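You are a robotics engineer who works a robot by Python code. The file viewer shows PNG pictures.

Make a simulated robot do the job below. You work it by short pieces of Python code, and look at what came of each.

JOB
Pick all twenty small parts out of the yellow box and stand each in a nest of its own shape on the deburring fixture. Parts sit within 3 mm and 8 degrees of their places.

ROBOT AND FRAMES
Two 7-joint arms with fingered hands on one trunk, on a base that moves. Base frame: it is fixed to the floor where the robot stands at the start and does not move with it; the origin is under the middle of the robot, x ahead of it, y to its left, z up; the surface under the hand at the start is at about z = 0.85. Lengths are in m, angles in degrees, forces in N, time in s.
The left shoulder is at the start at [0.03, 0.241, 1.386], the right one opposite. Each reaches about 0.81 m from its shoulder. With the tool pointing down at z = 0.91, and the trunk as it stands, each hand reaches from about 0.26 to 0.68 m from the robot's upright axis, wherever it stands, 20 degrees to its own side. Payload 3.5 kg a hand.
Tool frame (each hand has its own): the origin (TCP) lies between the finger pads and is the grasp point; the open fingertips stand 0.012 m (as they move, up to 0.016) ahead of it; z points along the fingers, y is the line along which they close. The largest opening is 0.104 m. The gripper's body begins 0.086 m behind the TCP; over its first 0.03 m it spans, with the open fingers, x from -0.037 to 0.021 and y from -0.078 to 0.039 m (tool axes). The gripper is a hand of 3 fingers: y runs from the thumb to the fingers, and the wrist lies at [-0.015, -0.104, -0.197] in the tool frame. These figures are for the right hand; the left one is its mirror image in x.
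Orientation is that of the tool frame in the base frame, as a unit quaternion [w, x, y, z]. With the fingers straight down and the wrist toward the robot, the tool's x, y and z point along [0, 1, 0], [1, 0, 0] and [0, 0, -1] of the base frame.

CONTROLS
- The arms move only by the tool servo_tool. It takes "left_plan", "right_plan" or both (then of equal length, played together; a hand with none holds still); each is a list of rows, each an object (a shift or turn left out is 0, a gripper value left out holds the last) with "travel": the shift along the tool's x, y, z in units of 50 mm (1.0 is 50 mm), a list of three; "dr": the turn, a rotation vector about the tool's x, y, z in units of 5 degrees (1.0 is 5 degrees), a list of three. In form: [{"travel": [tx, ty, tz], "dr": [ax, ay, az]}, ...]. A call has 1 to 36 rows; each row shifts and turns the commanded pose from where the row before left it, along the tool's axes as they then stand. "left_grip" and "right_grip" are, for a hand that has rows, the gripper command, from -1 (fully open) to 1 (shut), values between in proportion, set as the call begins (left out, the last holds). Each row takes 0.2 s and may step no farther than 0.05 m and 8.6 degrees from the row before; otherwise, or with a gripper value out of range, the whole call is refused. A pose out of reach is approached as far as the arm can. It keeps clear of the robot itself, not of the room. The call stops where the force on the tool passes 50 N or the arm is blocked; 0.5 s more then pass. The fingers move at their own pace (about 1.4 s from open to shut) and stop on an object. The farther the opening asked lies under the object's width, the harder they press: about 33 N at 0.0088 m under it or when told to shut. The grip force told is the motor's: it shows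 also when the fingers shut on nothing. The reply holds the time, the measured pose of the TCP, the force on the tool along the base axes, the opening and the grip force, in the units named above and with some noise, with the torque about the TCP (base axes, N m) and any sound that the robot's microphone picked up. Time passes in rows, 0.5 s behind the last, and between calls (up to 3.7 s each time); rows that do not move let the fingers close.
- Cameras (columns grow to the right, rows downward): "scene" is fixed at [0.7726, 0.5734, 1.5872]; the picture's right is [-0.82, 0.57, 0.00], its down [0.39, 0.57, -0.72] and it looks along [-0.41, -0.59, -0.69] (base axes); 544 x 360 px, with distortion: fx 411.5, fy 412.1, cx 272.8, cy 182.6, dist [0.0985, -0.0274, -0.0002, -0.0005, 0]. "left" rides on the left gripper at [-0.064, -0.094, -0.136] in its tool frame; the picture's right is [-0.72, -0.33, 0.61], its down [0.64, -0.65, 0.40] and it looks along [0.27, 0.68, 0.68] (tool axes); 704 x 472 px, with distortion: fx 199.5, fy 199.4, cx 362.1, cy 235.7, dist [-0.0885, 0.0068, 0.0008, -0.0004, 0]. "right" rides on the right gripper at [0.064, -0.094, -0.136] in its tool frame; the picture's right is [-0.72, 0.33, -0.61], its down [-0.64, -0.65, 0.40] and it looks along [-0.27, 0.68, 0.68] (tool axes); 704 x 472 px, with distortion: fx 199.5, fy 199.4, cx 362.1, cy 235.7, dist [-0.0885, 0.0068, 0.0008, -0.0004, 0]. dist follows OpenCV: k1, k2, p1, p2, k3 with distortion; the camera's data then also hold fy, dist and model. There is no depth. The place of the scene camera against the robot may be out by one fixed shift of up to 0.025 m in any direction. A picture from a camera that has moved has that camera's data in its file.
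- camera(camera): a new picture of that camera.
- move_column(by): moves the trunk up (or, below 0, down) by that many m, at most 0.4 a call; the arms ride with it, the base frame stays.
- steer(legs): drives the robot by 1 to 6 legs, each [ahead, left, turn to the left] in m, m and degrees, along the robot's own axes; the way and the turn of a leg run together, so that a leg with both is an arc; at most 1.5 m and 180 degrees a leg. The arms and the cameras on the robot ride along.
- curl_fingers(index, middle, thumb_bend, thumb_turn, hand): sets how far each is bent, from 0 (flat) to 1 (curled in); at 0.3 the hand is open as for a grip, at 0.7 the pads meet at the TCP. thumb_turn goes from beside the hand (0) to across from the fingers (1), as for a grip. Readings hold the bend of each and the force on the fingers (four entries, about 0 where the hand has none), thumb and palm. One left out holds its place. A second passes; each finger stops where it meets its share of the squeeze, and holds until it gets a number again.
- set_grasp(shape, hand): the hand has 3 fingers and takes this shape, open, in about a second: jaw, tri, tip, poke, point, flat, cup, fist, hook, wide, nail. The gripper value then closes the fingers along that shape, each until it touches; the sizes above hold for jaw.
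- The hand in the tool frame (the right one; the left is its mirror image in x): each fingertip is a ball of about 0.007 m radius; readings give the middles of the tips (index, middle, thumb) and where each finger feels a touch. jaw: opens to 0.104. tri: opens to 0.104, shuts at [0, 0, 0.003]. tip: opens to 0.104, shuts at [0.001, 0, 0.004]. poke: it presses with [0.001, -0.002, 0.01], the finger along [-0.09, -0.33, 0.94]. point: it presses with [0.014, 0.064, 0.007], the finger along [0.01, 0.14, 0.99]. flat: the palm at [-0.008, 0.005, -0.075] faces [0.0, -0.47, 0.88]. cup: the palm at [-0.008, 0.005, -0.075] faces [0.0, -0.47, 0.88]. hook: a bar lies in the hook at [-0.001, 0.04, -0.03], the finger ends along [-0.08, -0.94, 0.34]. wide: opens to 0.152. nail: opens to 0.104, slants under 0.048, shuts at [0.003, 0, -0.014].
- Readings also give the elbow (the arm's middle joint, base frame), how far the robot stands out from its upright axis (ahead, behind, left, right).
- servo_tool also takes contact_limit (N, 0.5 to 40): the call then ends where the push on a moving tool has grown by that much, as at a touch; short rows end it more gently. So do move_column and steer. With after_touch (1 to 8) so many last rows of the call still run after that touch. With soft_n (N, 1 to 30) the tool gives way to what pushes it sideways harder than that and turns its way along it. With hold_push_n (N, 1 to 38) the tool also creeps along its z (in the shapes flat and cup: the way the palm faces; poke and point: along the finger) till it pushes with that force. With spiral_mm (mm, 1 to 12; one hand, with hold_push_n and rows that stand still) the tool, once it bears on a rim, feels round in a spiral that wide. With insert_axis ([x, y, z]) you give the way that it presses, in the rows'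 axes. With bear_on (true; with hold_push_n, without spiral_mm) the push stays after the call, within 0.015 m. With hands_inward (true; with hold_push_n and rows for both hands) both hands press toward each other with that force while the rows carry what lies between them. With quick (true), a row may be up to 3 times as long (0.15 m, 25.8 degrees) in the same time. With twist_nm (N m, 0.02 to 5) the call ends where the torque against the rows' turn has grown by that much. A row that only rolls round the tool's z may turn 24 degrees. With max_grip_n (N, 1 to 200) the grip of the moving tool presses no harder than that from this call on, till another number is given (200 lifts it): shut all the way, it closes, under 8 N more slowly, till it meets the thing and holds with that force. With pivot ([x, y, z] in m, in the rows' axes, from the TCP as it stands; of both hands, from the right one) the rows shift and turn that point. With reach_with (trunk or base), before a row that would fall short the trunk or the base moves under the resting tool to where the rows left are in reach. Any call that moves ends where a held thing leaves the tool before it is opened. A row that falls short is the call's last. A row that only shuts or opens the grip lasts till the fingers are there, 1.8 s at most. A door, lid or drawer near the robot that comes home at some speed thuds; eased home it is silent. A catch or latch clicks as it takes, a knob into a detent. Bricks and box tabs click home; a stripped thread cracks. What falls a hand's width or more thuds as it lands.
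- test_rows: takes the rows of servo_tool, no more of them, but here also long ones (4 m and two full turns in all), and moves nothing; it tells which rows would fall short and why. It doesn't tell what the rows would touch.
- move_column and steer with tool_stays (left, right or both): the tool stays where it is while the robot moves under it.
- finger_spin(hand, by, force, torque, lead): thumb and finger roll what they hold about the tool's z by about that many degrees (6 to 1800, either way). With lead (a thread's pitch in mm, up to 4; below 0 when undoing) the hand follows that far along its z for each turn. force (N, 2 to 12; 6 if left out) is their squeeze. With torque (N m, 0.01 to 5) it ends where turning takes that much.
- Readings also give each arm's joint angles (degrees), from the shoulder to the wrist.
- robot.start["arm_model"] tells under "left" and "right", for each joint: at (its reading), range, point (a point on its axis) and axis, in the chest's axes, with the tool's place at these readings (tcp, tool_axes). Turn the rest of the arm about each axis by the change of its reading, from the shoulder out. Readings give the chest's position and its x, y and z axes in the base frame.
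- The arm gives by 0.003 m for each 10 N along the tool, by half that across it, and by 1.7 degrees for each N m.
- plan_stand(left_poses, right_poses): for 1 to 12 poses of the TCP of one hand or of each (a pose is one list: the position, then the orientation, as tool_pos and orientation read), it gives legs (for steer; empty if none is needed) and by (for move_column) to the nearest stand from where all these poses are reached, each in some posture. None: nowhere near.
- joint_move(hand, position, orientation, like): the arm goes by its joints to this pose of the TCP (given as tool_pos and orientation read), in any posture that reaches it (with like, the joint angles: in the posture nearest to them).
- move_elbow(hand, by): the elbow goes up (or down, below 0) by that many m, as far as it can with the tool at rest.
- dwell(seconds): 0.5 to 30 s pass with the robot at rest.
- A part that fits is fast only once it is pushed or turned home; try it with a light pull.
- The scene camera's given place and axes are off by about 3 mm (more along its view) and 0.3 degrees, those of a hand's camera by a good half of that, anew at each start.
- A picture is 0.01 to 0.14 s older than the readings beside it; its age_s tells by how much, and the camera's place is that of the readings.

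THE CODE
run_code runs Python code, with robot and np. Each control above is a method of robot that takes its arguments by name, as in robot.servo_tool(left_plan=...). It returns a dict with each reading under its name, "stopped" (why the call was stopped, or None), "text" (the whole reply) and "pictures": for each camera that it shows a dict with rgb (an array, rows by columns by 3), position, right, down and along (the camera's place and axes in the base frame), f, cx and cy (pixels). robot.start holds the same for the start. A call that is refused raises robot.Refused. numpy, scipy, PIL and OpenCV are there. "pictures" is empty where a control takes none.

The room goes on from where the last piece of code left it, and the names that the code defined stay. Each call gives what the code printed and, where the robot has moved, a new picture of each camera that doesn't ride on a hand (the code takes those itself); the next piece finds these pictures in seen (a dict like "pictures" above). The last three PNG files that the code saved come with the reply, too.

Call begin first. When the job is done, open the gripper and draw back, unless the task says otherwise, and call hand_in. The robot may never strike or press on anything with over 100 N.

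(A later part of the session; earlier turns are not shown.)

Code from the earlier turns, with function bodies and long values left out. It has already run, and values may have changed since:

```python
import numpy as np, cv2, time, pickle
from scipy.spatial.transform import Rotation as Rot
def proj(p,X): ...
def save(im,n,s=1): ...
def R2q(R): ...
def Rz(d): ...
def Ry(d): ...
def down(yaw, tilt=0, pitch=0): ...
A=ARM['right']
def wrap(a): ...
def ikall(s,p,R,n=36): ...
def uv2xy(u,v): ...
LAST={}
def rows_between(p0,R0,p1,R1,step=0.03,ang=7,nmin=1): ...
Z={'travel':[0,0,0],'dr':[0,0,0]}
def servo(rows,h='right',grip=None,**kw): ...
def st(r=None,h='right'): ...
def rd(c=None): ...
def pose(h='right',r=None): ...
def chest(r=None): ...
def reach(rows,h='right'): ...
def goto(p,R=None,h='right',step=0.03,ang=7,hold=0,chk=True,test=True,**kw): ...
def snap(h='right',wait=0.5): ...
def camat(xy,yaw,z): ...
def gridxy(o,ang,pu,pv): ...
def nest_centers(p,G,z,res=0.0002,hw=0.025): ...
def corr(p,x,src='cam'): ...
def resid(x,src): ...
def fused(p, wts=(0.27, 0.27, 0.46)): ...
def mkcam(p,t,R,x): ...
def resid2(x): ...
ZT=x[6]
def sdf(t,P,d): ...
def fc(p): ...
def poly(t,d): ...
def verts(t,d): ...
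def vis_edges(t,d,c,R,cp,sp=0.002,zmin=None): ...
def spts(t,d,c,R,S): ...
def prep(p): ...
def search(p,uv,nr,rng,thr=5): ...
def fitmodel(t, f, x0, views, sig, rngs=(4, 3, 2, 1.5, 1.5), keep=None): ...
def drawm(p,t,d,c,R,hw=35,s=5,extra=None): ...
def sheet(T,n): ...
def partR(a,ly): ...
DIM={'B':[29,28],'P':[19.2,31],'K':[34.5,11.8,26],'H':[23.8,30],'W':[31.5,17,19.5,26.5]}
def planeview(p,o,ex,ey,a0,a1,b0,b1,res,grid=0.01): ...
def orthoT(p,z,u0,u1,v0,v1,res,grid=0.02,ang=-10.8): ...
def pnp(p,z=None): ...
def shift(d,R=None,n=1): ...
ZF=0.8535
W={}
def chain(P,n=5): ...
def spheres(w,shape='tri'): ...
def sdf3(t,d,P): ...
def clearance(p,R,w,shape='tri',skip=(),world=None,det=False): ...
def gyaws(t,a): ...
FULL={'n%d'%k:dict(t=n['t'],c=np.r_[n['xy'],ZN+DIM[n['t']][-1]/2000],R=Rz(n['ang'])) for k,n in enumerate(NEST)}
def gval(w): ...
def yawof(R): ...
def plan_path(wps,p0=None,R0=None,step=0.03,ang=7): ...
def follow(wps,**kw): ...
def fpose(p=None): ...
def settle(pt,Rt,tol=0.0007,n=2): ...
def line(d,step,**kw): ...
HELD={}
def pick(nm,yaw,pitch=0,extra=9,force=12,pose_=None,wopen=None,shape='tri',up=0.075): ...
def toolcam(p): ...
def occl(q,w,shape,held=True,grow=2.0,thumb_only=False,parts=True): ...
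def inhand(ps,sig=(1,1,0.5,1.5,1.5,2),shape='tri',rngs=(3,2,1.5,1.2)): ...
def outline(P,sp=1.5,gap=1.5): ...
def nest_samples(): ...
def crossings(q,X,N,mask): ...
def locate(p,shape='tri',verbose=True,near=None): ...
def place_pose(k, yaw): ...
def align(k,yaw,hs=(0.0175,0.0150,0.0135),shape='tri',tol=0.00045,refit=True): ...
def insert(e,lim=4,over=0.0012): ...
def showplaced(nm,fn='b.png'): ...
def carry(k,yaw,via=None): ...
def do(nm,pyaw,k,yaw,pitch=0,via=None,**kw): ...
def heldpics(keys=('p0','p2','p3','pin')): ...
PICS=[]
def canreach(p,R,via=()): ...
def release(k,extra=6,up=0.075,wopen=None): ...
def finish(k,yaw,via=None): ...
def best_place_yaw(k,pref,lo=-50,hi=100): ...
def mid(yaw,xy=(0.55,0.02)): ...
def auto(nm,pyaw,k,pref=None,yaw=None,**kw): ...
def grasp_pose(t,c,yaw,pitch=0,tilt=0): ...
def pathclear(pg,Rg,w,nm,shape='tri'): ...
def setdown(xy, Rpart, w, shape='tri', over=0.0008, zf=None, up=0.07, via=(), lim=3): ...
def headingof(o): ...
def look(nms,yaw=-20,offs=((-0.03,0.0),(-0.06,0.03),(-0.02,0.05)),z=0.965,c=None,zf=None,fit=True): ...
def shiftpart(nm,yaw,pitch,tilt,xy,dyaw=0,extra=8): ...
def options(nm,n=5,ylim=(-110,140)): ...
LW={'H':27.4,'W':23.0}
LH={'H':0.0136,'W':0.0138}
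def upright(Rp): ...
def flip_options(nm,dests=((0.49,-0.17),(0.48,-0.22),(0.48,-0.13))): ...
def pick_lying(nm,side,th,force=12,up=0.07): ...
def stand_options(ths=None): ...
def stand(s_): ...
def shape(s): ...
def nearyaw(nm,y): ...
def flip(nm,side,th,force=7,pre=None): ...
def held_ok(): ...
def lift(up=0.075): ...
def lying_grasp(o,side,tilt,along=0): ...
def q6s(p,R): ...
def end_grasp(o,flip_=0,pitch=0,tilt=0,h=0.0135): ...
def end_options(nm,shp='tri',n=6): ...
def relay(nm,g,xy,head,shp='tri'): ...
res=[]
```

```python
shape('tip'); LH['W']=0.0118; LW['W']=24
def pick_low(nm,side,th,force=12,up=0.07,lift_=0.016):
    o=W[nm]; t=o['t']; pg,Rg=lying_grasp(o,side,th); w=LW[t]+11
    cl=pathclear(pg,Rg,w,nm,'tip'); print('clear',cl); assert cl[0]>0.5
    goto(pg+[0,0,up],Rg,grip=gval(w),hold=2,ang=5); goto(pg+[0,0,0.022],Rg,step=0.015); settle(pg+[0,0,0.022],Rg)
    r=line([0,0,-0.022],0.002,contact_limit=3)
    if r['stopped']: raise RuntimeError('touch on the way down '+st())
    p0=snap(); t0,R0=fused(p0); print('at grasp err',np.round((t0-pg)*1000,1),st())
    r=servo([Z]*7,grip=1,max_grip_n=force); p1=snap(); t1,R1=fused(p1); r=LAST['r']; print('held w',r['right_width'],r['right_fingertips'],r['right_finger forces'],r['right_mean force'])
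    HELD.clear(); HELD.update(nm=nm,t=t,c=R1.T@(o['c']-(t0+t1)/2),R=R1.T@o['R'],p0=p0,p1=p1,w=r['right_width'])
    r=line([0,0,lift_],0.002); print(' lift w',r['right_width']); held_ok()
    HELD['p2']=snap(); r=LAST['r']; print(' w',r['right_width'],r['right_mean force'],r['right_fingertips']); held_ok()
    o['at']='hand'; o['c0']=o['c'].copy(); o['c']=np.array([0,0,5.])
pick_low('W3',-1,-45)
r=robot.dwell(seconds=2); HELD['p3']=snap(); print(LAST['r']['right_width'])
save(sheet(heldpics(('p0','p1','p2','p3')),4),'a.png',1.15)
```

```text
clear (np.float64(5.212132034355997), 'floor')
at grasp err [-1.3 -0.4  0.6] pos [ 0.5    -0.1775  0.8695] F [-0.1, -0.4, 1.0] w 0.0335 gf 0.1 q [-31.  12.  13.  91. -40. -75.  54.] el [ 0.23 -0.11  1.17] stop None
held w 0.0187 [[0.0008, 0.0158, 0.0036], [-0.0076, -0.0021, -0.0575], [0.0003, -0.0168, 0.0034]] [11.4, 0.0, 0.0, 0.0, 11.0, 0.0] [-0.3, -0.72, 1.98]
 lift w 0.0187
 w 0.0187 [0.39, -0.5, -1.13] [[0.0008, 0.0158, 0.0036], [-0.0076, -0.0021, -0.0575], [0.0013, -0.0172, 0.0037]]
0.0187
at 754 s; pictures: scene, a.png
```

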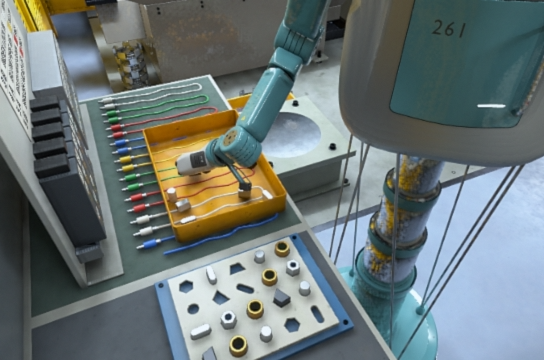

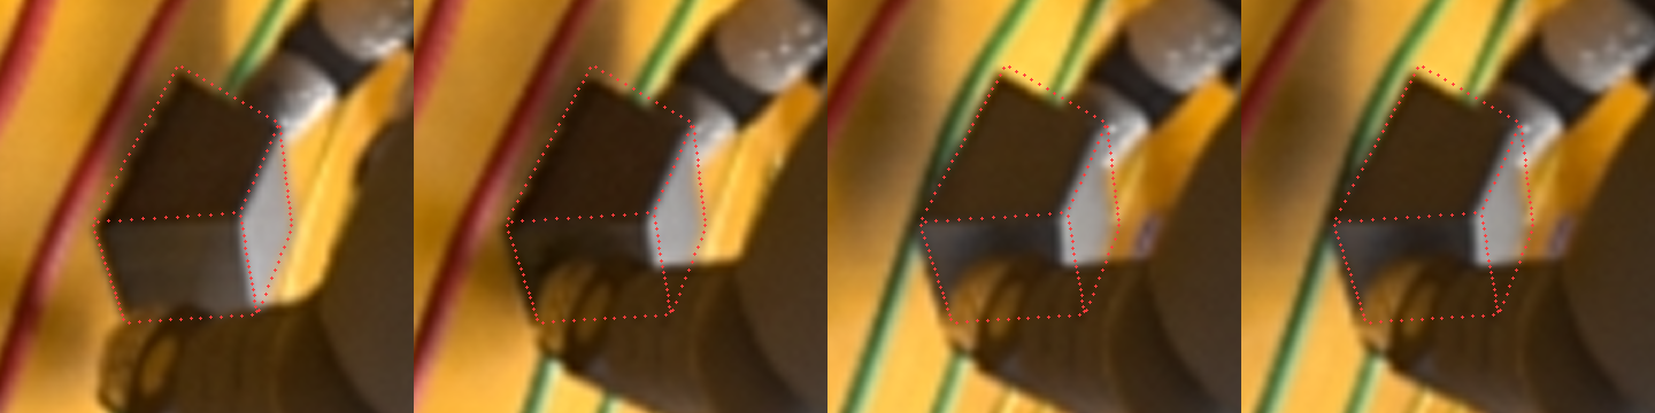

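```python
def stand_low(sg,xy=None,yaw=None,zc=0.030):
    nm=HELD['nm']; t=HELD['t']; p0,R0=pose()
    inhand([HELD['p2']],sig=(1,1,1,3,3,3),shape='tip')
    # axis of the part in the tool frame -> vertical
    Rp=upright(R0@Ry(90*sg)@HELD['R']); Rw=Rp@HELD['R'].T; assert Rw[2,2]<-0.5
    if yaw is not None: Rr=Rz(yaw-yawof(Rw)); Rw=Rr@Rw
    c0=p0+R0@HELD['c']; xy=c0[:2] if xy is None else xy
    pt=np.r_[xy,ZF+zc]-Rw@HELD['c']
    rv=Rot.from_matrix(R0.T@Rw).as_rotvec()
    cl=min(clearance(p0+(pt-p0)*s,R0@Rot.from_rotvec(rv*s).as_matrix(),28,'tip',skip=[nm]) for s in np.linspace(0,1,19)); print('turn clearance',cl); assert cl[0]>3
    goto(pt,Rw,ang=4); print(st()); held_ok()
    p=snap(); HELD['p2']=p; HELD.pop('c_pri'); HELD.pop('R_pri'); inhand([p],sig=(1,1,1,4,4,4),shape='tip')
    setdown(xy,upright(Rw@HELD['R']),LW[t]+15,'tip',up=zc-DIM[t][-1]/2000) if False else setdown2(xy,upright(Rw@HELD['R']),LW[t]+15)
    o=W[nm]; o['ly']=0; o['a']=headingof(o); o['R']=Rz(o['a'])
    save(sheet(PICS[-1],3),'b.png',1.3)
def setdown2(xy,Rpart,w):
    t=HELD['t']; nm=HELD['nm']; Rw=Rpart@HELD['R'].T; c=np.r_[xy,ZF+DIM[t][-1]/2000]; pt=c-Rw@HELD['c']
    cl=pathclear(pt,Rw,w,nm,'tip'); print('setdown clearance',cl); assert cl[0]>0.5
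    goto(pt+[0,0,0.008],Rw,step=0.008); t0,_=fpose(); held_ok()
    r=line([0,0,pt[2]-t0[2]-0.001],0.001,contact_limit=3); p=snap(); t1,R1=fused(p); HELD['pin']=p
    print('down',r['stopped'] and 'touch',np.round((t1-pt)*1000,1),LAST['r']['right_mean force'])
    assert t1[2]-pt[2]<0.004
    PICS.append(heldpics(('p0','p2','pin')))
    r=servo([Z]*6,grip=gval(w)); print('open',r['right_width'],r['right_finger forces'])
    c1=t1+R1@HELD['c']; c1[2]=c[2]; W[nm].update(at='box',c=c1,R=Rpart); HELD.clear()
    r=line([0,0,0.03],0.004,contact_limit=4); assert not r['stopped']; line([0,0,0.045],0.015)
stand_low(1)
goto([0.51,-0.17,0.965],down(-20),ang=5)
vs=look(['W3'])
```

```text
inhand d [-0.01 -1.    0.97  1.01 -1.04  1.17] rms 0.24 n 80 c [2.6 0.2 5.5]
turn clearance (np.float64(20.701944392604197), 'floor')
pos [ 0.4992 -0.1856  0.8863] F [0.0, 0.2, -1.7] w 0.0187 gf 11.9 q [-54.  30.  12.  61.  18.  40.  87.] el [ 0.24 -0.22  1.26] stop None
inhand d [ 0.31 -0.16  0.15  0.59  0.61 -0.56] rms 0.22 n 92 c [3.  0.  5.7]
setdown clearance (np.float64(5.612866110324742), 'floor')
down touch [-1.5  0.4  0.2] [-0.21, -0.37, 0.61]
open 0.0366 [0.0, 0.1, 0.1, 0.1, 0.0, 0.0]
Traceback (most recent call last):
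  File "code57", line 28, in <module>
    goto([0.51,-0.17,0.965],down(-20),ang=5)
    ~~~~^^^^^^^^^^^^^^^^^^^^^^^^^^^^^^^^^^^^
  File "code14", line 10, in goto
    if s: raise RuntimeError('UNREACH '+s)
          ^^^^^^^^^^^^^^^^^^^^^^^^^^^^^^^^
RuntimeError: UNREACH row 8, 9, 10 (row 8: the arm would meet the robot's body; short by 0.003 m and 5.0 degrees; another posture of the arm reaches the last pose; with reach_with the robot looks for a place from which the rows are in reach)
at 770 s; pictures: scene, b.png
```

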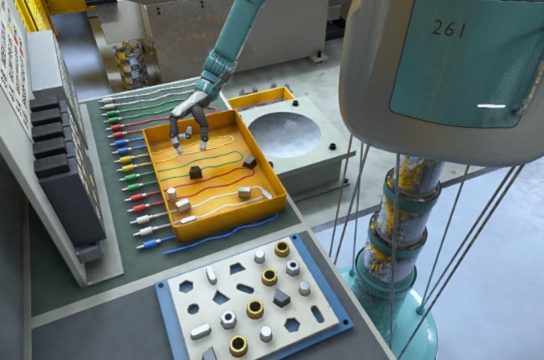

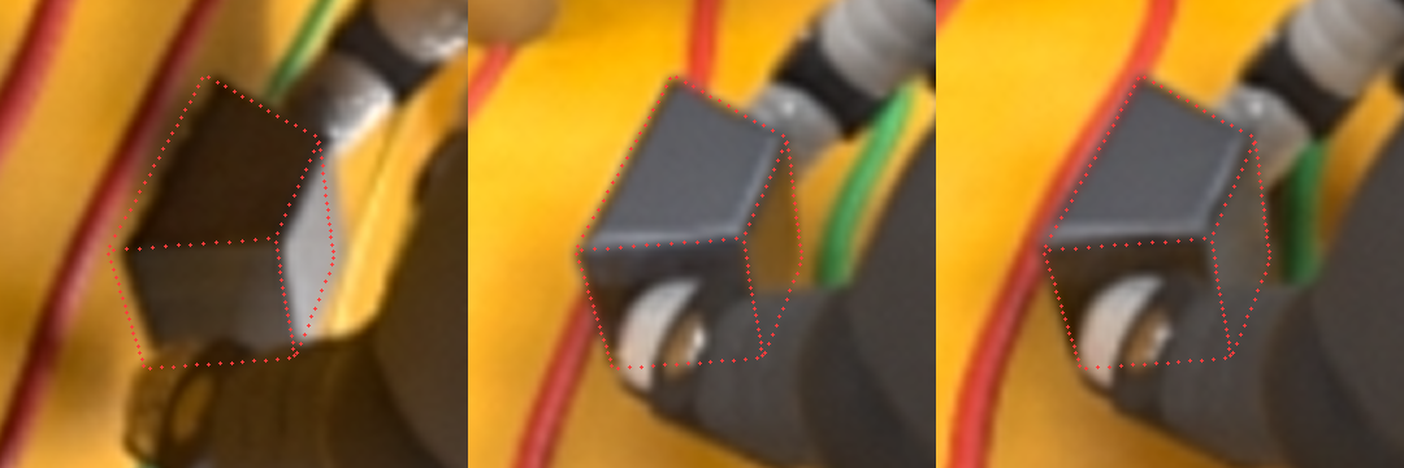

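```python
def unflip():
    if LAST['r']['right_joint angles'][5]<0: 
        try: return goto([0.51,-0.17,0.965],down(-20),ang=5)
        except RuntimeError as e: print(e)
    p0,R0=pose(); r=goto([p0[0],p0[1],1.03]); q0=np.array(r['right_joint angles']); c,Rc=chest()
    pt=np.array([0.53,-0.17,1.03]); Q,m,E=ikall(A,Rc.T@(pt-c),Rc.T@down(-20),72); k=(Q[:,5]<0)&(m>8); Q=Q[k]; q1=Q[np.abs(Q-q0).max(1).argmin()]
    P=np.array([c+Rc@A.fk(q0+(q1-q0)*s)[0] for s in np.linspace(0,1,9)]); print(np.round(q0),np.round(q1),P[:,0].max(),P[:,2].min()); assert P[:,0].max()<0.63 and P[:,2].min()>0.98
    LAST['r']=robot.joint_move(hand='right',position=[float(v) for v in pt],orientation=R2q(down(-20)),like=[float(v) for v in q1])
unflip(); shape('tri')
vs=look(['W3']); print(gyaws('W',W['W3']['a']))
for y in gyaws('W',W['W3']['a']): print(y,canreach(*grasp_pose('W',W['W3']['c'],y))[:80])
print(clearance(*grasp_pose('W',FULL['n8']['c'],79),26,det=True))
```

```text
[-67.   8.  50.  98. -47.  33. 143.] [-57.  10.  49. 129.  22. -56.  40.] 0.5918609380389631 1.029964198452517
W3 [ 498.6 -178.3  853.3 -112.3] moved [ 0.4  0.3 -0.2 -2.2] rms 0.35 332
[np.float64(67.66346701225467), np.float64(-112.33653298774533)]
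67.66346701225467 ok
-112.33653298774533 ok
{'floor': np.float64(3.0)}
at 780 s; pictures: scene, a.png
```

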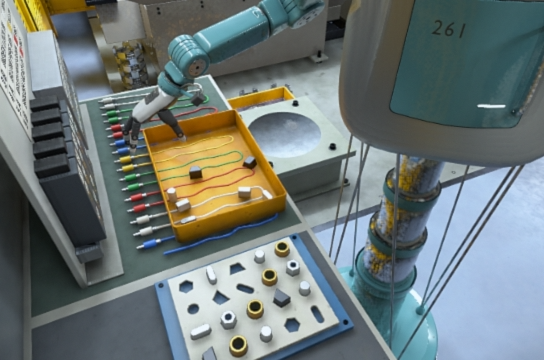

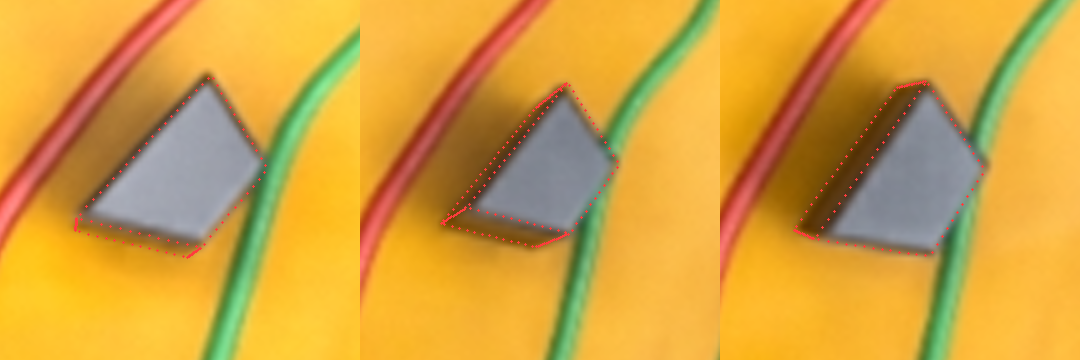

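```python
goto([0.53,-0.17,0.965],down(25),ang=5)
auto('W3',nearyaw('W3',70),8,yaw=79)
```

```text
pick clearance (np.float64(14.9999999999999), 'floor')
at grasp err [-0.2 -0.3 -0.3] w 0.0294
held w 0.0172 [[0.0072, 0.0147, 0.0048], [-0.0078, 0.0158, 0.0043], [-0.0003, -0.0144, 0.0015]] [4.5, 5.2, 0.0, 0.0, 9.8, 0.0] [-0.32, -0.02, 0.07]
 first lift w 0.0172 [-0.24, -0.24, -1.23]
lifted pos [ 0.4989 -0.1792  0.9533] F [0.5, -0.6, -1.7] w 0.0172 gf 12.3 q [-52.  24.  51.  88.  95. -67. -93.] el [ 0.23 -0.22  1.26] stop None [-0.15, -0.05, -0.93]
inhand d [ 0.44 -0.09  0.12 -0.27  0.31  0.86] rms 0.20 n 76 c [ 0.3  0.2 11.4]
place clearance (np.float64(3.4114187991286498), 'floor') yaw 80
inhand d [ 0.47 -0.22  0.13 -0.23  0.05  1.02] rms 0.20 n 136 c [ 0.3  0.  11.5]
locate d [0.7 0.8 0.1] [ 0.   -0.01  0.01] n 119 rms 0.30
 align e [ -0.76  -1.46 -20.26] [0.15 0.18 0.02]
locate d [ 0.9  0.2 -0.1] [-0.   -0.01  0.  ] n 115 rms 0.27
 align e [  0.16  -0.31 -15.09] [0.14 0.18 0.04]
insert None [0.4, -0.4, -1.4]
locate d [ 0.5  0.3 -0. ] [-0.   -0.01  0.  ] n 106 rms 0.24
 left to seat [-0.15 -0.38 -0.8 ] [0.07, 0.06, -0.86] [4.7, 5.6, 0.1, 0.0, 10.2, 0.1]
open 0.0257 [0.0, 0.1, 0.0, 0.0, 0.0, 0.1] [-0.11, 0.05, -0.15]
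  [0.0, 0.0, 0.0, 0.0, 0.0, 0.0]
== placed W3 8
at 814 s; pictures: scene, b.png
```

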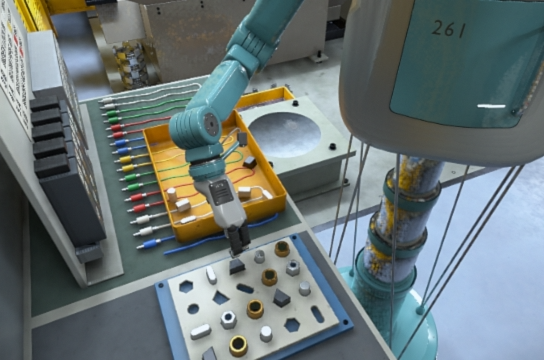

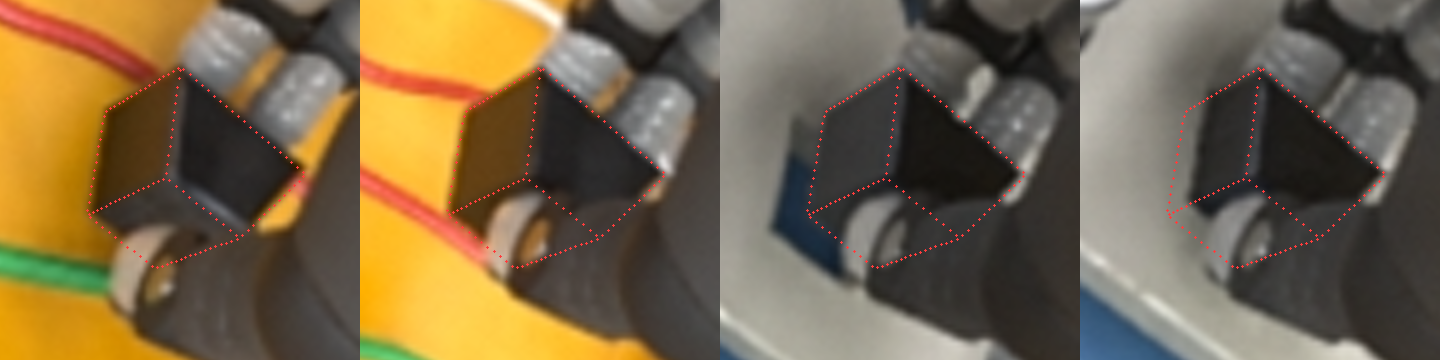

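```python
mid(-30,(0.53,0.0))
res=end_options('H3',n=3)
relay('H3',end_grasp(W['H3'],0),(0.50,-0.18),70-180 if False else -110+180) if False else None
print(headingof(W['H3']))
```

```text
H3 tri (0, 0, 0, 0.0135, 5.0, 'K2', -36) ok
H3 tri (0, 5, 0, 0.014, 6.0, 'floor', -36) ok
H3 tri (0, 0, 10, 0.0135, 6.3, 'floor', -36) ok
-36.326453817227204
at 816 s; pictures: scene
```

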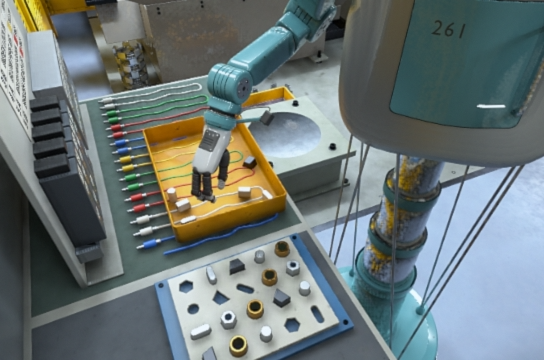

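```python
relay('H3',end_grasp(W['H3'],0),(0.50,-0.18),65)
goto([0.52,-0.16,0.965],down(20),ang=5)
vs=look(['H3'])
```

```text
pick clearance (np.float64(4.965863766898867), 'K2')
at grasp err [ 0.6  0.4 -1.1] w 0.0376
held w 0.0247 [[0.0084, 0.0186, 0.004], [-0.009, 0.0196, 0.0034], [0.0005, -0.0172, 0.0027]] [5.6, 5.0, 0.1, 0.0, 11.4, 0.1] [-0.21, 0.08, 0.37]
 first lift w 0.0233 [0.12, -0.3, -0.97]
lifted pos [ 0.4337 -0.0472  0.939 ] F [0.1, -0.3, -0.8] w 0.0233 gf 11.9 q [-50.  49. -21. 129. -20. -87. 131.] el [ 0.32 -0.24  1.28] stop None [-0.14, 0.14, -0.95]
inhand d [ 0.65 -0.26  0.11  0.26 -0.41 -0.25] rms 0.24 n 81 c [ 0.  -0.5  3.9]
setdown clearance (np.float64(5.869693212499414), 'floor') yaw 65
down touch [-1.1 -0.3  0.8] [-0.22, 0.21, 0.54]
open 0.0383 [0.0, 0.1, 0.0, 0.0, 0.1, 0.0]
H3 [ 498.5 -181.8  853.4   65.2] moved [-0.4 -1.4 -0.1  0.2] rms 0.33 399
at 857 s; pictures: scene, b.png, a.png
```

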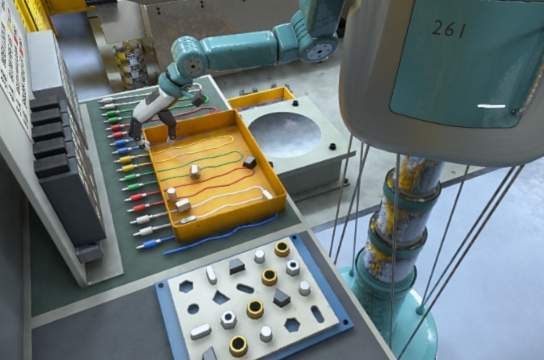

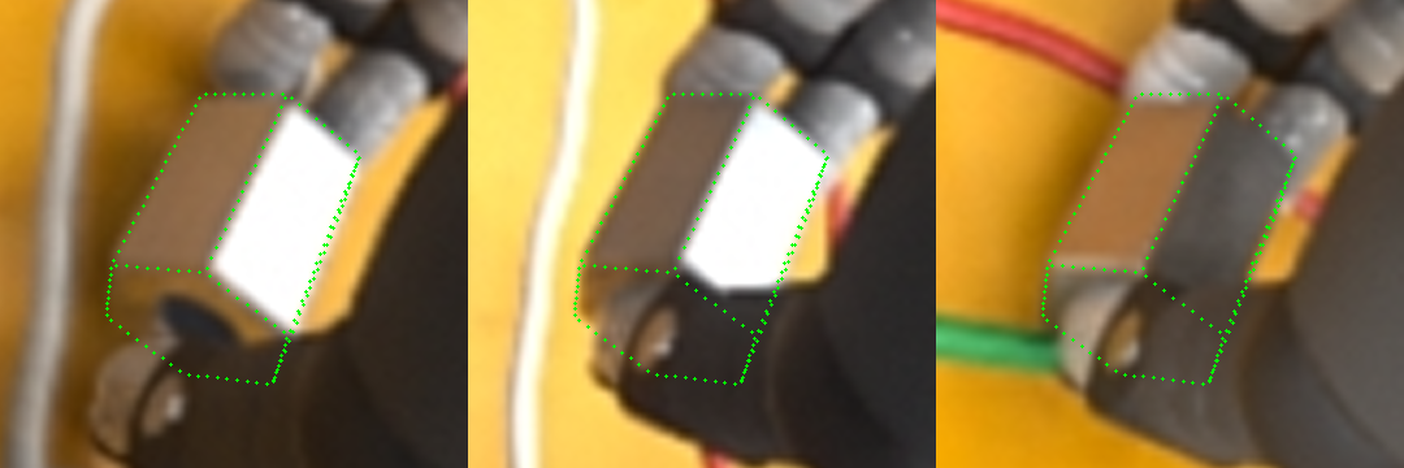

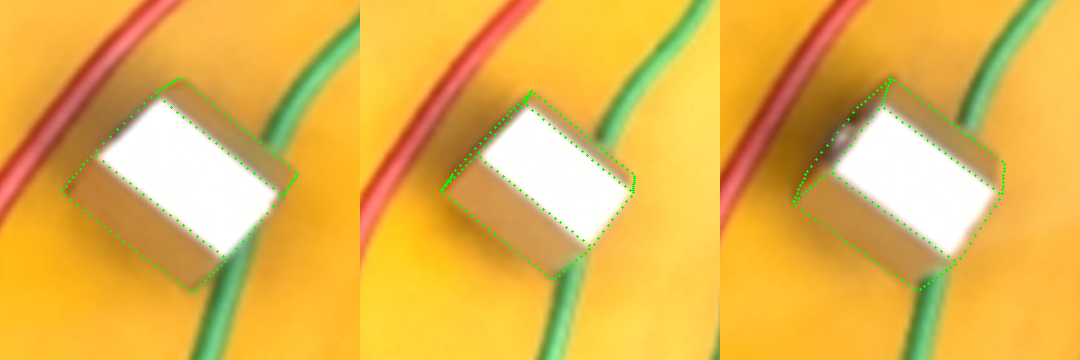

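```python
shape('tip')
pick_low('H3',-1,-45)
r=robot.dwell(seconds=2); HELD['p3']=snap(); print(LAST['r']['right_width'])
save(sheet(heldpics(('p0','p1','p2','p3')),4),'a.png',1.15)
```

```text
clear (np.float64(3.8521290203812324), 'floor')
at grasp err [-0.7 -0.5  1. ] pos [ 0.4999 -0.1801  0.8712] F [-0.2, 0.1, 0.7] w 0.0348 gf 0.1 q [-28.  13.  19.  91. -27. -79.  40.] el [ 0.25 -0.11  1.17] stop None
held w 0.0221 [[-0.0001, 0.0162, 0.003], [-0.0092, -0.0022, -0.0577], [-0.0001, -0.0185, 0.0028]] [10.8, 0.0, 0.0, 0.0, 10.7, 0.0] [-0.2, 0.24, -0.1]
 lift w 0.0209
 w 0.0209 [0.27, 0.21, -0.91] [[-0.0001, 0.0162, 0.003], [-0.0092, -0.0022, -0.0577], [-0.0001, -0.0185, 0.0028]]
0.021
at 874 s; pictures: scene, a.png
```

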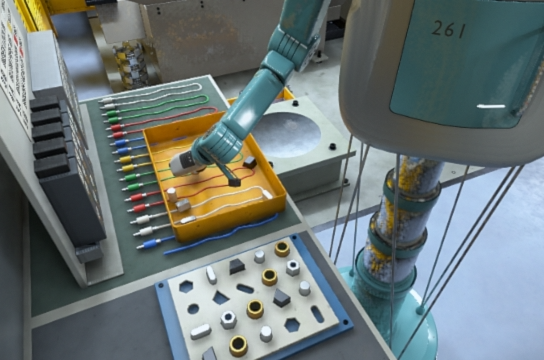

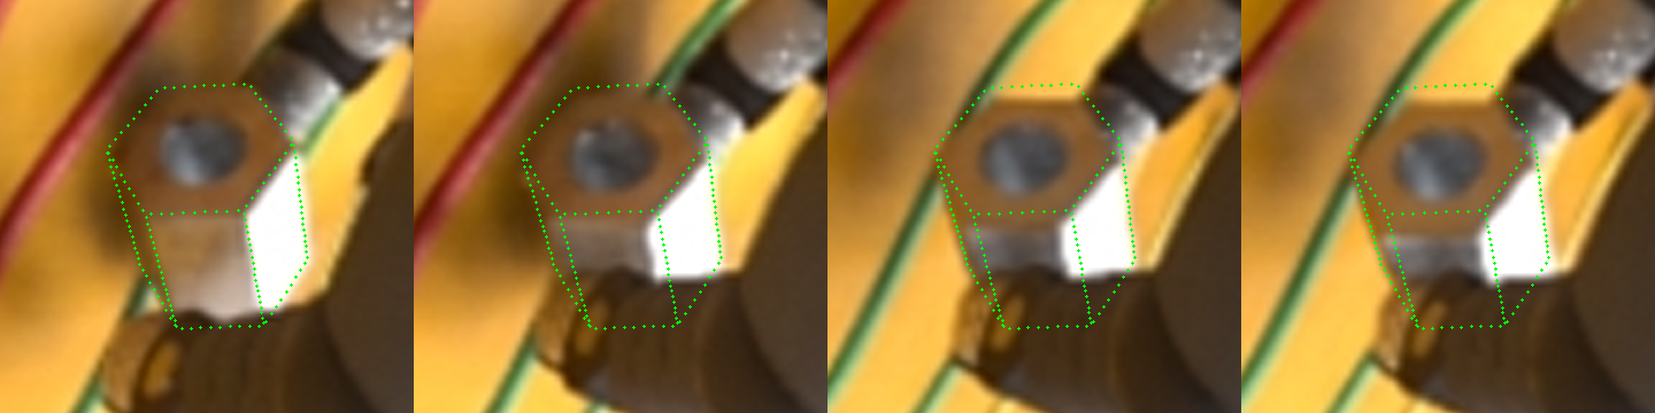

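```python
HELD['c']=HELD['c']+np.array([0.0005,-0.0015,0.0005])
stand_low(1)
unflip(); shape('tri')
vs=look(['H3'])
```

```text
inhand d [-1.36 -0.37 -0.47 -0.75 -0.49  0.71] rms 0.31 n 79 c [ 1.9 -0.8  5. ]
turn clearance (np.float64(21.505734041873282), 'floor')
pos [ 0.4967 -0.1868  0.8855] F [0.4, 0.7, -0.2] w 0.0210 gf 12.2 q [-56.  36.   0.  64.  43.  40.  74.] el [ 0.26 -0.23  1.28] stop None
inhand d [ 0.12  1.12 -0.64 -3.81 -1.18  2.15] rms 0.26 n 87 c [2.  0.3 4.3]
setdown clearance (np.float64(8.02111151539464), 'floor')
down None [-0.6  0.8 -0.2] [0.09, 0.45, 1.64]
open 0.0394 [0.0, 0.1, 0.1, 0.0, 0.1, 0.0]
[-67.   6.  51. 101. -52.  31. 152.] [-58.  10.  49. 129.  22. -56.  40.] 0.5908505868111282 1.029996431063175
H3 [ 496.2 -180.3  852.3 -132.6] moved [-0.5 -0.5 -1.2 -1.1] rms 0.32 371
at 898 s; pictures: scene, b.png, a.png
```

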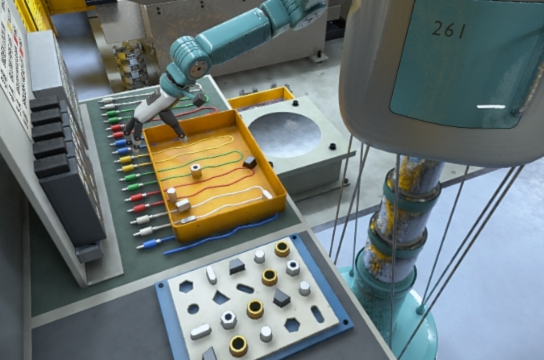

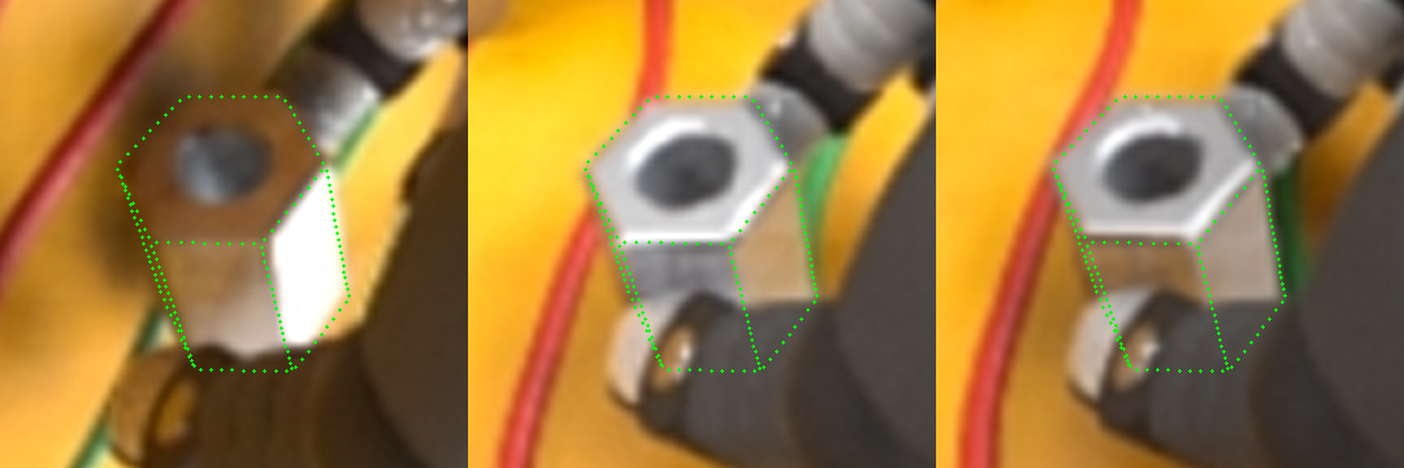

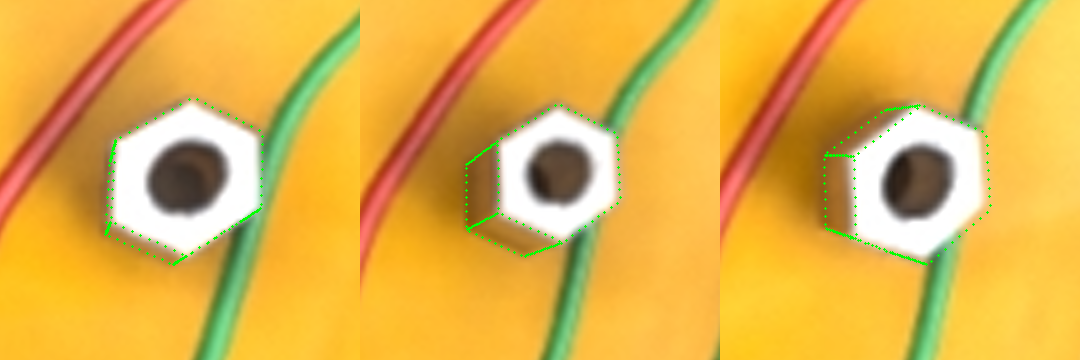

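```python
auto('H3',nearyaw('H3',-15),7,yaw=64)
mid(0,(0.53,-0.02))
options('K2',4); options('K1',4); options('P1',4)
for shp in ('tri','tip'):
    end_options('W4',shp,3); end_options('H2',shp,3)
```

```text
pick clearance (np.float64(15.999999999999904), 'floor')
at grasp err [ 0.7 -0.3  0.5] w 0.0308
held w 0.0179 [[0.0092, 0.0156, 0.0035], [-0.0085, 0.0165, 0.0039], [0.0, -0.0183, 0.0034]] [4.7, 3.2, 0.0, 0.1, 8.1, 0.0] [-0.06, -0.01, 0.04]
 first lift w 0.0181 [-0.05, -0.19, -0.73]
lifted pos [ 0.4961 -0.1803  0.9541] F [-0.1, 1.5, -0.1] w 0.0176 gf 12.6 q [-56.   3.  45. 116.  26. -38.  21.] el [ 0.13 -0.16  1.25] stop None [0.14, 0.07, -1.04]
inhand d [ 0.8   0.62  0.04 -0.5  -0.5  -0.25] rms 0.32 n 64 c [ 1.  -0.  11.2]
place clearance (np.float64(5.1443062569180835), 'floor') yaw 64
inhand d [1.37 0.41 0.08 0.28 0.16 0.37] rms 0.38 n 119 c [ 1.5 -0.3 11.3]
locate d [-0.4  0.   0.1] [ 0.    0.01 -0.02] n 249 rms 0.27
 align e [ -0.7    0.43 -19.21] [ 0.59 -0.62  0.65]
locate d [-0.4  0.3  0.3] [-0.01 -0.   -0.  ] n 242 rms 0.26
 align e [ -0.13  -0.51 -14.74] [-0.22 -0.11  0.17]
locate d [-0.7 -0.   0.1] [-0.    0.01 -0.02] n 241 rms 0.27
 align e [ -0.32  -0.22 -14.1 ] [ 0.07  0.34 -0.35]
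insert stopped in row 7 (right hand): the force on the tool changed by as much as was asked; the commanded pose now lies on the row's line, as far along as the tool got [0.3, 0.1, 0.4]
locate d [ 0. -0.  0.] [ 0.    0.01 -0.01] n 239 rms 0.28
 left to seat [ -0.36   0.21 -10.19] [1.22, -0.15, 0.58] [8.5, 5.3, 0.0, 0.0, 10.9, 0.0]
Traceback (most recent call last):
  File "code64", line 1, in <module>
    auto('H3',nearyaw('H3',-15),7,yaw=64)
    ~~~~^^^^^^^^^^^^^^^^^^^^^^^^^^^^^^^^^
  File "code38", line 13, in auto
    y=yaw if yaw is not None else best_place_yaw(k,20 if pref is None else pref); mid(y); finish(k,y)
                                                                                          ~~~~~~^^^^^
  File "code37", line 4, in finish
    if rem[2]<-2.8: raise RuntimeError('not seated')
                    ^^^^^^^^^^^^^^^^^^^^^^^^^^^^^^^^
RuntimeError: not seated
at 925 s; pictures: scene, b.png
```

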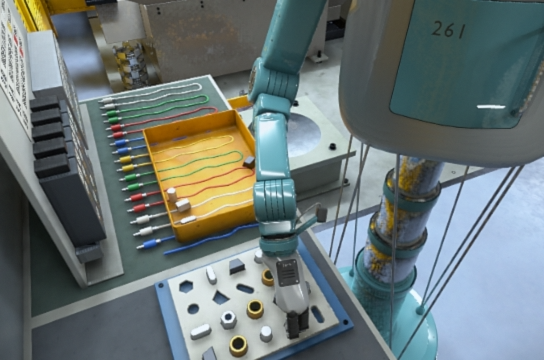

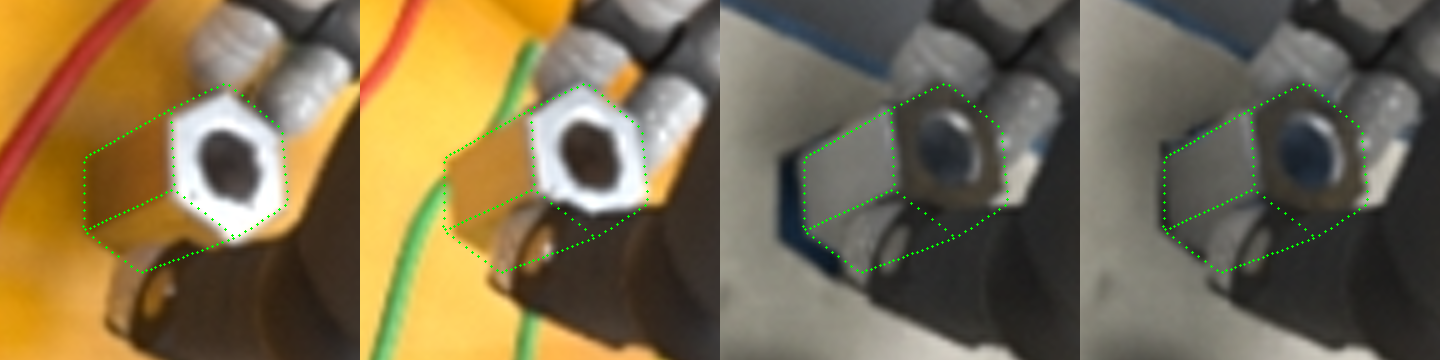

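```python
r=robot.dwell(seconds=2); print(r['right_mean force'],r['right_ft_torque'],r['right_fingertips'])
p=snap(); t,R=locate(p); q=p['loc']
X=[s for s in nest_samples() if s[0]==7][0][1]; X3=np.c_[X,np.full(len(X),ZT)]
a=drawm(q,None,None,t+R@HELD['c'],None,hw=30,s=11); b=drawm(q,'H',DIM['H'],t+R@HELD['c'],R@HELD['R'],hw=30,s=11,extra=X3)
save(np.hstack([a,b]),'a.png')
c_old=HELD['c'].copy(); R_old=HELD['R'].copy(); inhand([HELD['p3'],p],sig=(1.5,1.5,0.7,3,3,3)); HELD['c']=c_old; HELD['R']=R_old
```

```text
[2.5, 0.47, 0.94] [0.04, -0.05, -0.01] [[0.0092, 0.0163, 0.0038], [-0.0091, 0.0156, 0.0043], [0.0004, -0.0167, 0.003]]
locate d [-0.1  0.2  0. ] [ 0.    0.01 -0.01] n 240 rms 0.28
inhand d [ 2.06  0.35  0.15  2.5   1.36 -0.25] rms 0.27 n 132 c [ 2.2 -0.3 11.3]
at 927 s; pictures: scene, a.png
```

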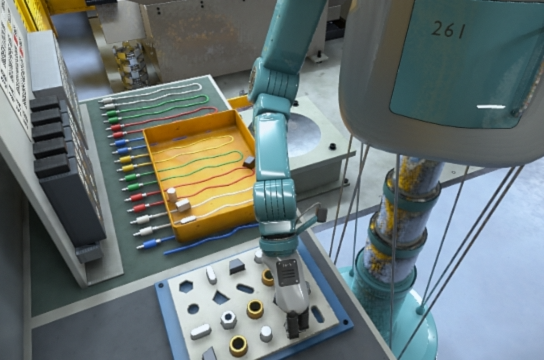

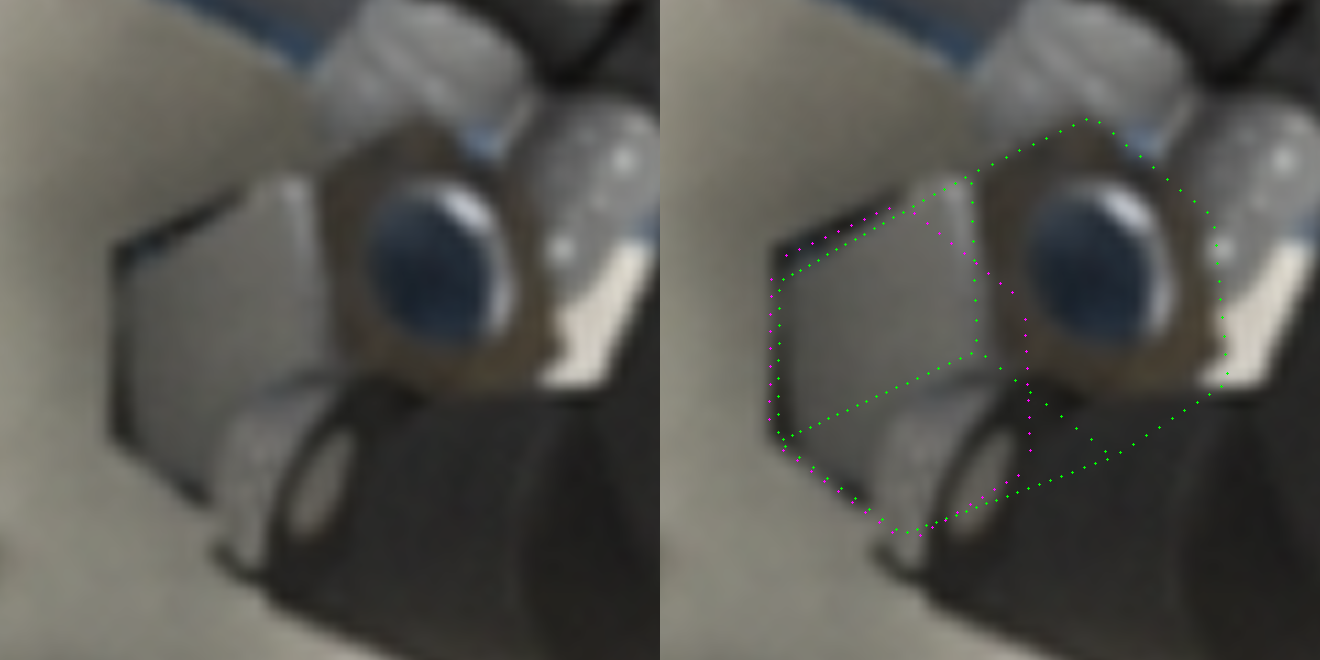

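```python
servo(shift([0.001,0.0001,0.0005])); r=robot.dwell(seconds=1.5); LAST['r']=r; print(r['right_mean force'])
p=snap(); t,R=locate(p); pp=HELD['last'][3]; e=pp-t; print(e*1000)
rem=insert(np.array([0,0,e[2]]),over=0.0004)
save(sheet(heldpics(),4),'b.png')
```

```text
[1.27, -0.1, 0.02]
locate d [0.1 0.1 0.2] [-0.01 -0.    0.01] n 242 rms 0.27
[ -0.66113523   0.42090602 -10.12858227]
insert stopped in row 4 (right hand): the force on the tool changed by as much as was asked; the commanded pose now lies on the row's line, as far along as the tool got [1.4, -0.4, 0.6]
locate d [0.1 0.3 0.2] [ 0.    0.01 -0.02] n 242 rms 0.28
 left to seat [-1.21  0.29 -9.58] [0.62, -0.1, 1.31] [9.1, 4.0, 0.1, 0.0, 12.1, 0.0]
at 931 s; pictures: scene, b.png
```

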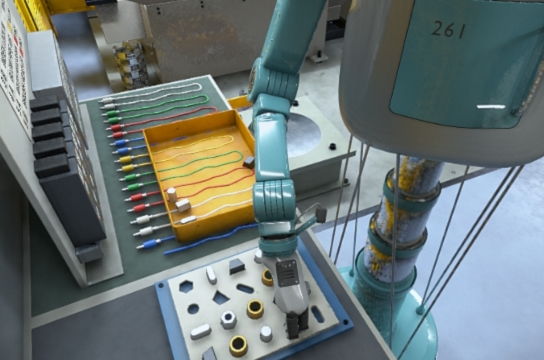

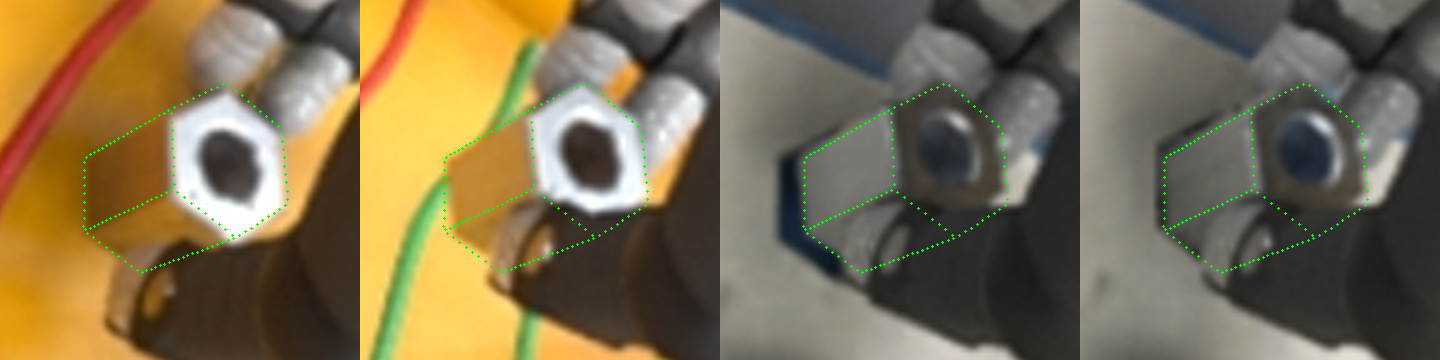

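```python
line([0,0,0.007],0.001); r=robot.dwell(seconds=1.5); print(r['right_mean force'],r['right_finger forces'],r['right_fingertips'])
ps=[snap()]; line([0,0,0.012],0.004); ps.append(snap())
x=inhand(ps,sig=(1.5,1.5,0.7,3,3,3))
save(np.hstack([drawm(toolcam(p),t_,DIM['H'],HELD['c'],HELD['R'],hw=25,s=10) for p,t_ in ((ps[0],'H'),(ps[1],'H'),(ps[1],None))]),'a.png')
```

```text
[-0.05, -0.05, -0.76] [8.1, 2.6, 0.0, 0.0, 10.5, 0.0] [[0.0092, 0.0163, 0.0038], [-0.0093, 0.0145, 0.0041], [-0.0003, -0.0169, 0.0028]]
inhand d [ 1.65  0.33  0.2   1.11  1.07 -0.66] rms 0.27 n 129 c [ 1.8 -0.3 11.4]
at 936 s; pictures: scene, a.png
```

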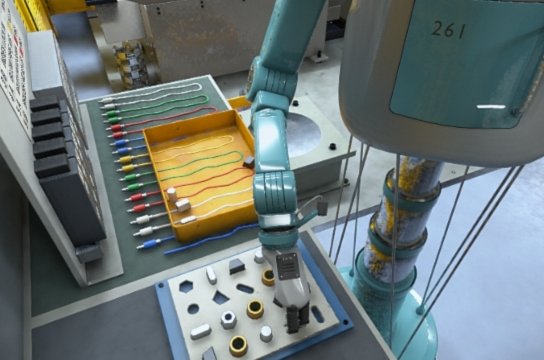

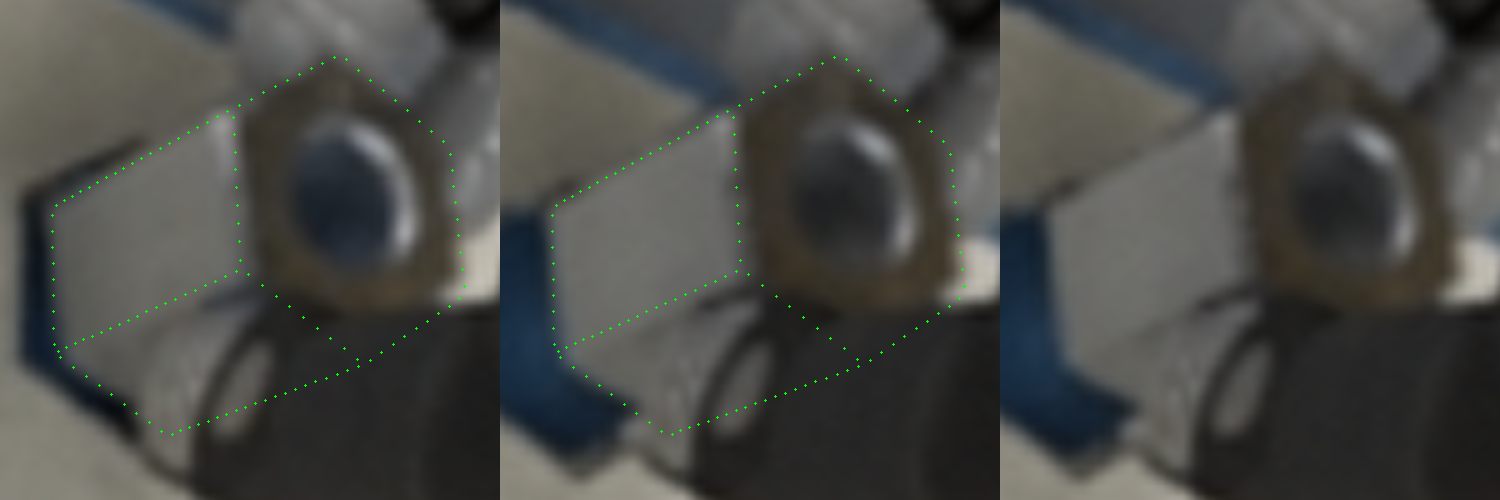

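```python
def score(t,d,c,R,vs):
    sc=0
    for p in vs:
        S,_=vis_edges(t,d,c,R,p['position'],0.0008); X,Tn=spts(t,d,c,R,S); uv=proj(p,X); tg=proj(p,X+Tn*.01)-uv; tg/=np.linalg.norm(tg,axis=1,keepdims=True)+1e-12
        off,ok,g=search(p,uv,np.c_[-tg[:,1],tg[:,0]],1.0,thr=2); sc+=np.sum(ok*np.sqrt(np.minimum(g,25))*np.exp(-off**2/0.5))
    return sc
def inhand2(ps,shape='tri',yaws=(-8,-4,0,4,8),sig=(1.5,1.5,0.4,1.2,1.2,6),commit=True):
    t=HELD['t']; vs=[]
    for p in ps:
        q=toolcam(p); q['mask']=occl(p,p['w']*1000,shape,held=False,grow=0.5,thumb_only=True); vs.append(q)
    c0=HELD['c'].copy(); R0=HELD['R_pri'].copy(); out=[]
    f=lambda x:(DIM[t],c0+x[:3]/1000,Rot.from_rotvec(x[3:]*[1,1,0],degrees=True).as_matrix()@Rz(x[5])@R0)
    for y in yaws:
        x,e,n,sd=fitmodel(t,f,np.array([0,0,0,0,0,y]),vs,np.array(sig),(2,1.5,1.2,1.0)); out.append((score(t,*f(x),vs),x)); print('  ',y,np.round(x,2),'rms %.2f'%e,n,round(out[-1][0]))
    x=max(out,key=lambda a:a[0])[1]
    if commit: _,HELD['c'],HELD['R']=f(x)
    return x
ps.append(snap())
inhand2(ps)
save(np.hstack([drawm(toolcam(p),t_,DIM['H'],HELD['c'],HELD['R'],hw=25,s=10) for p,t_ in ((ps[0],'H'),(ps[2],'H'),(HELD['p2'],'H'))]),'a.png')
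```

```text
-8 [ 0.01  0.22  0.19  1.37  1.46 -2.57] rms 0.24 287 1889
   -4 [ 0.01  0.2   0.19  1.27  1.42 -2.42] rms 0.23 285 1889
   0 [ 0.02  0.2   0.19  1.25  1.4  -2.32] rms 0.23 285 1889
   4 [ 0.02  0.19  0.2   1.25  1.4  -2.21] rms 0.23 284 1884
   8 [ 0.02  0.21  0.19  1.32  1.38 -2.16] rms 0.23 286 1878
at 937 s; pictures: scene, a.png
```

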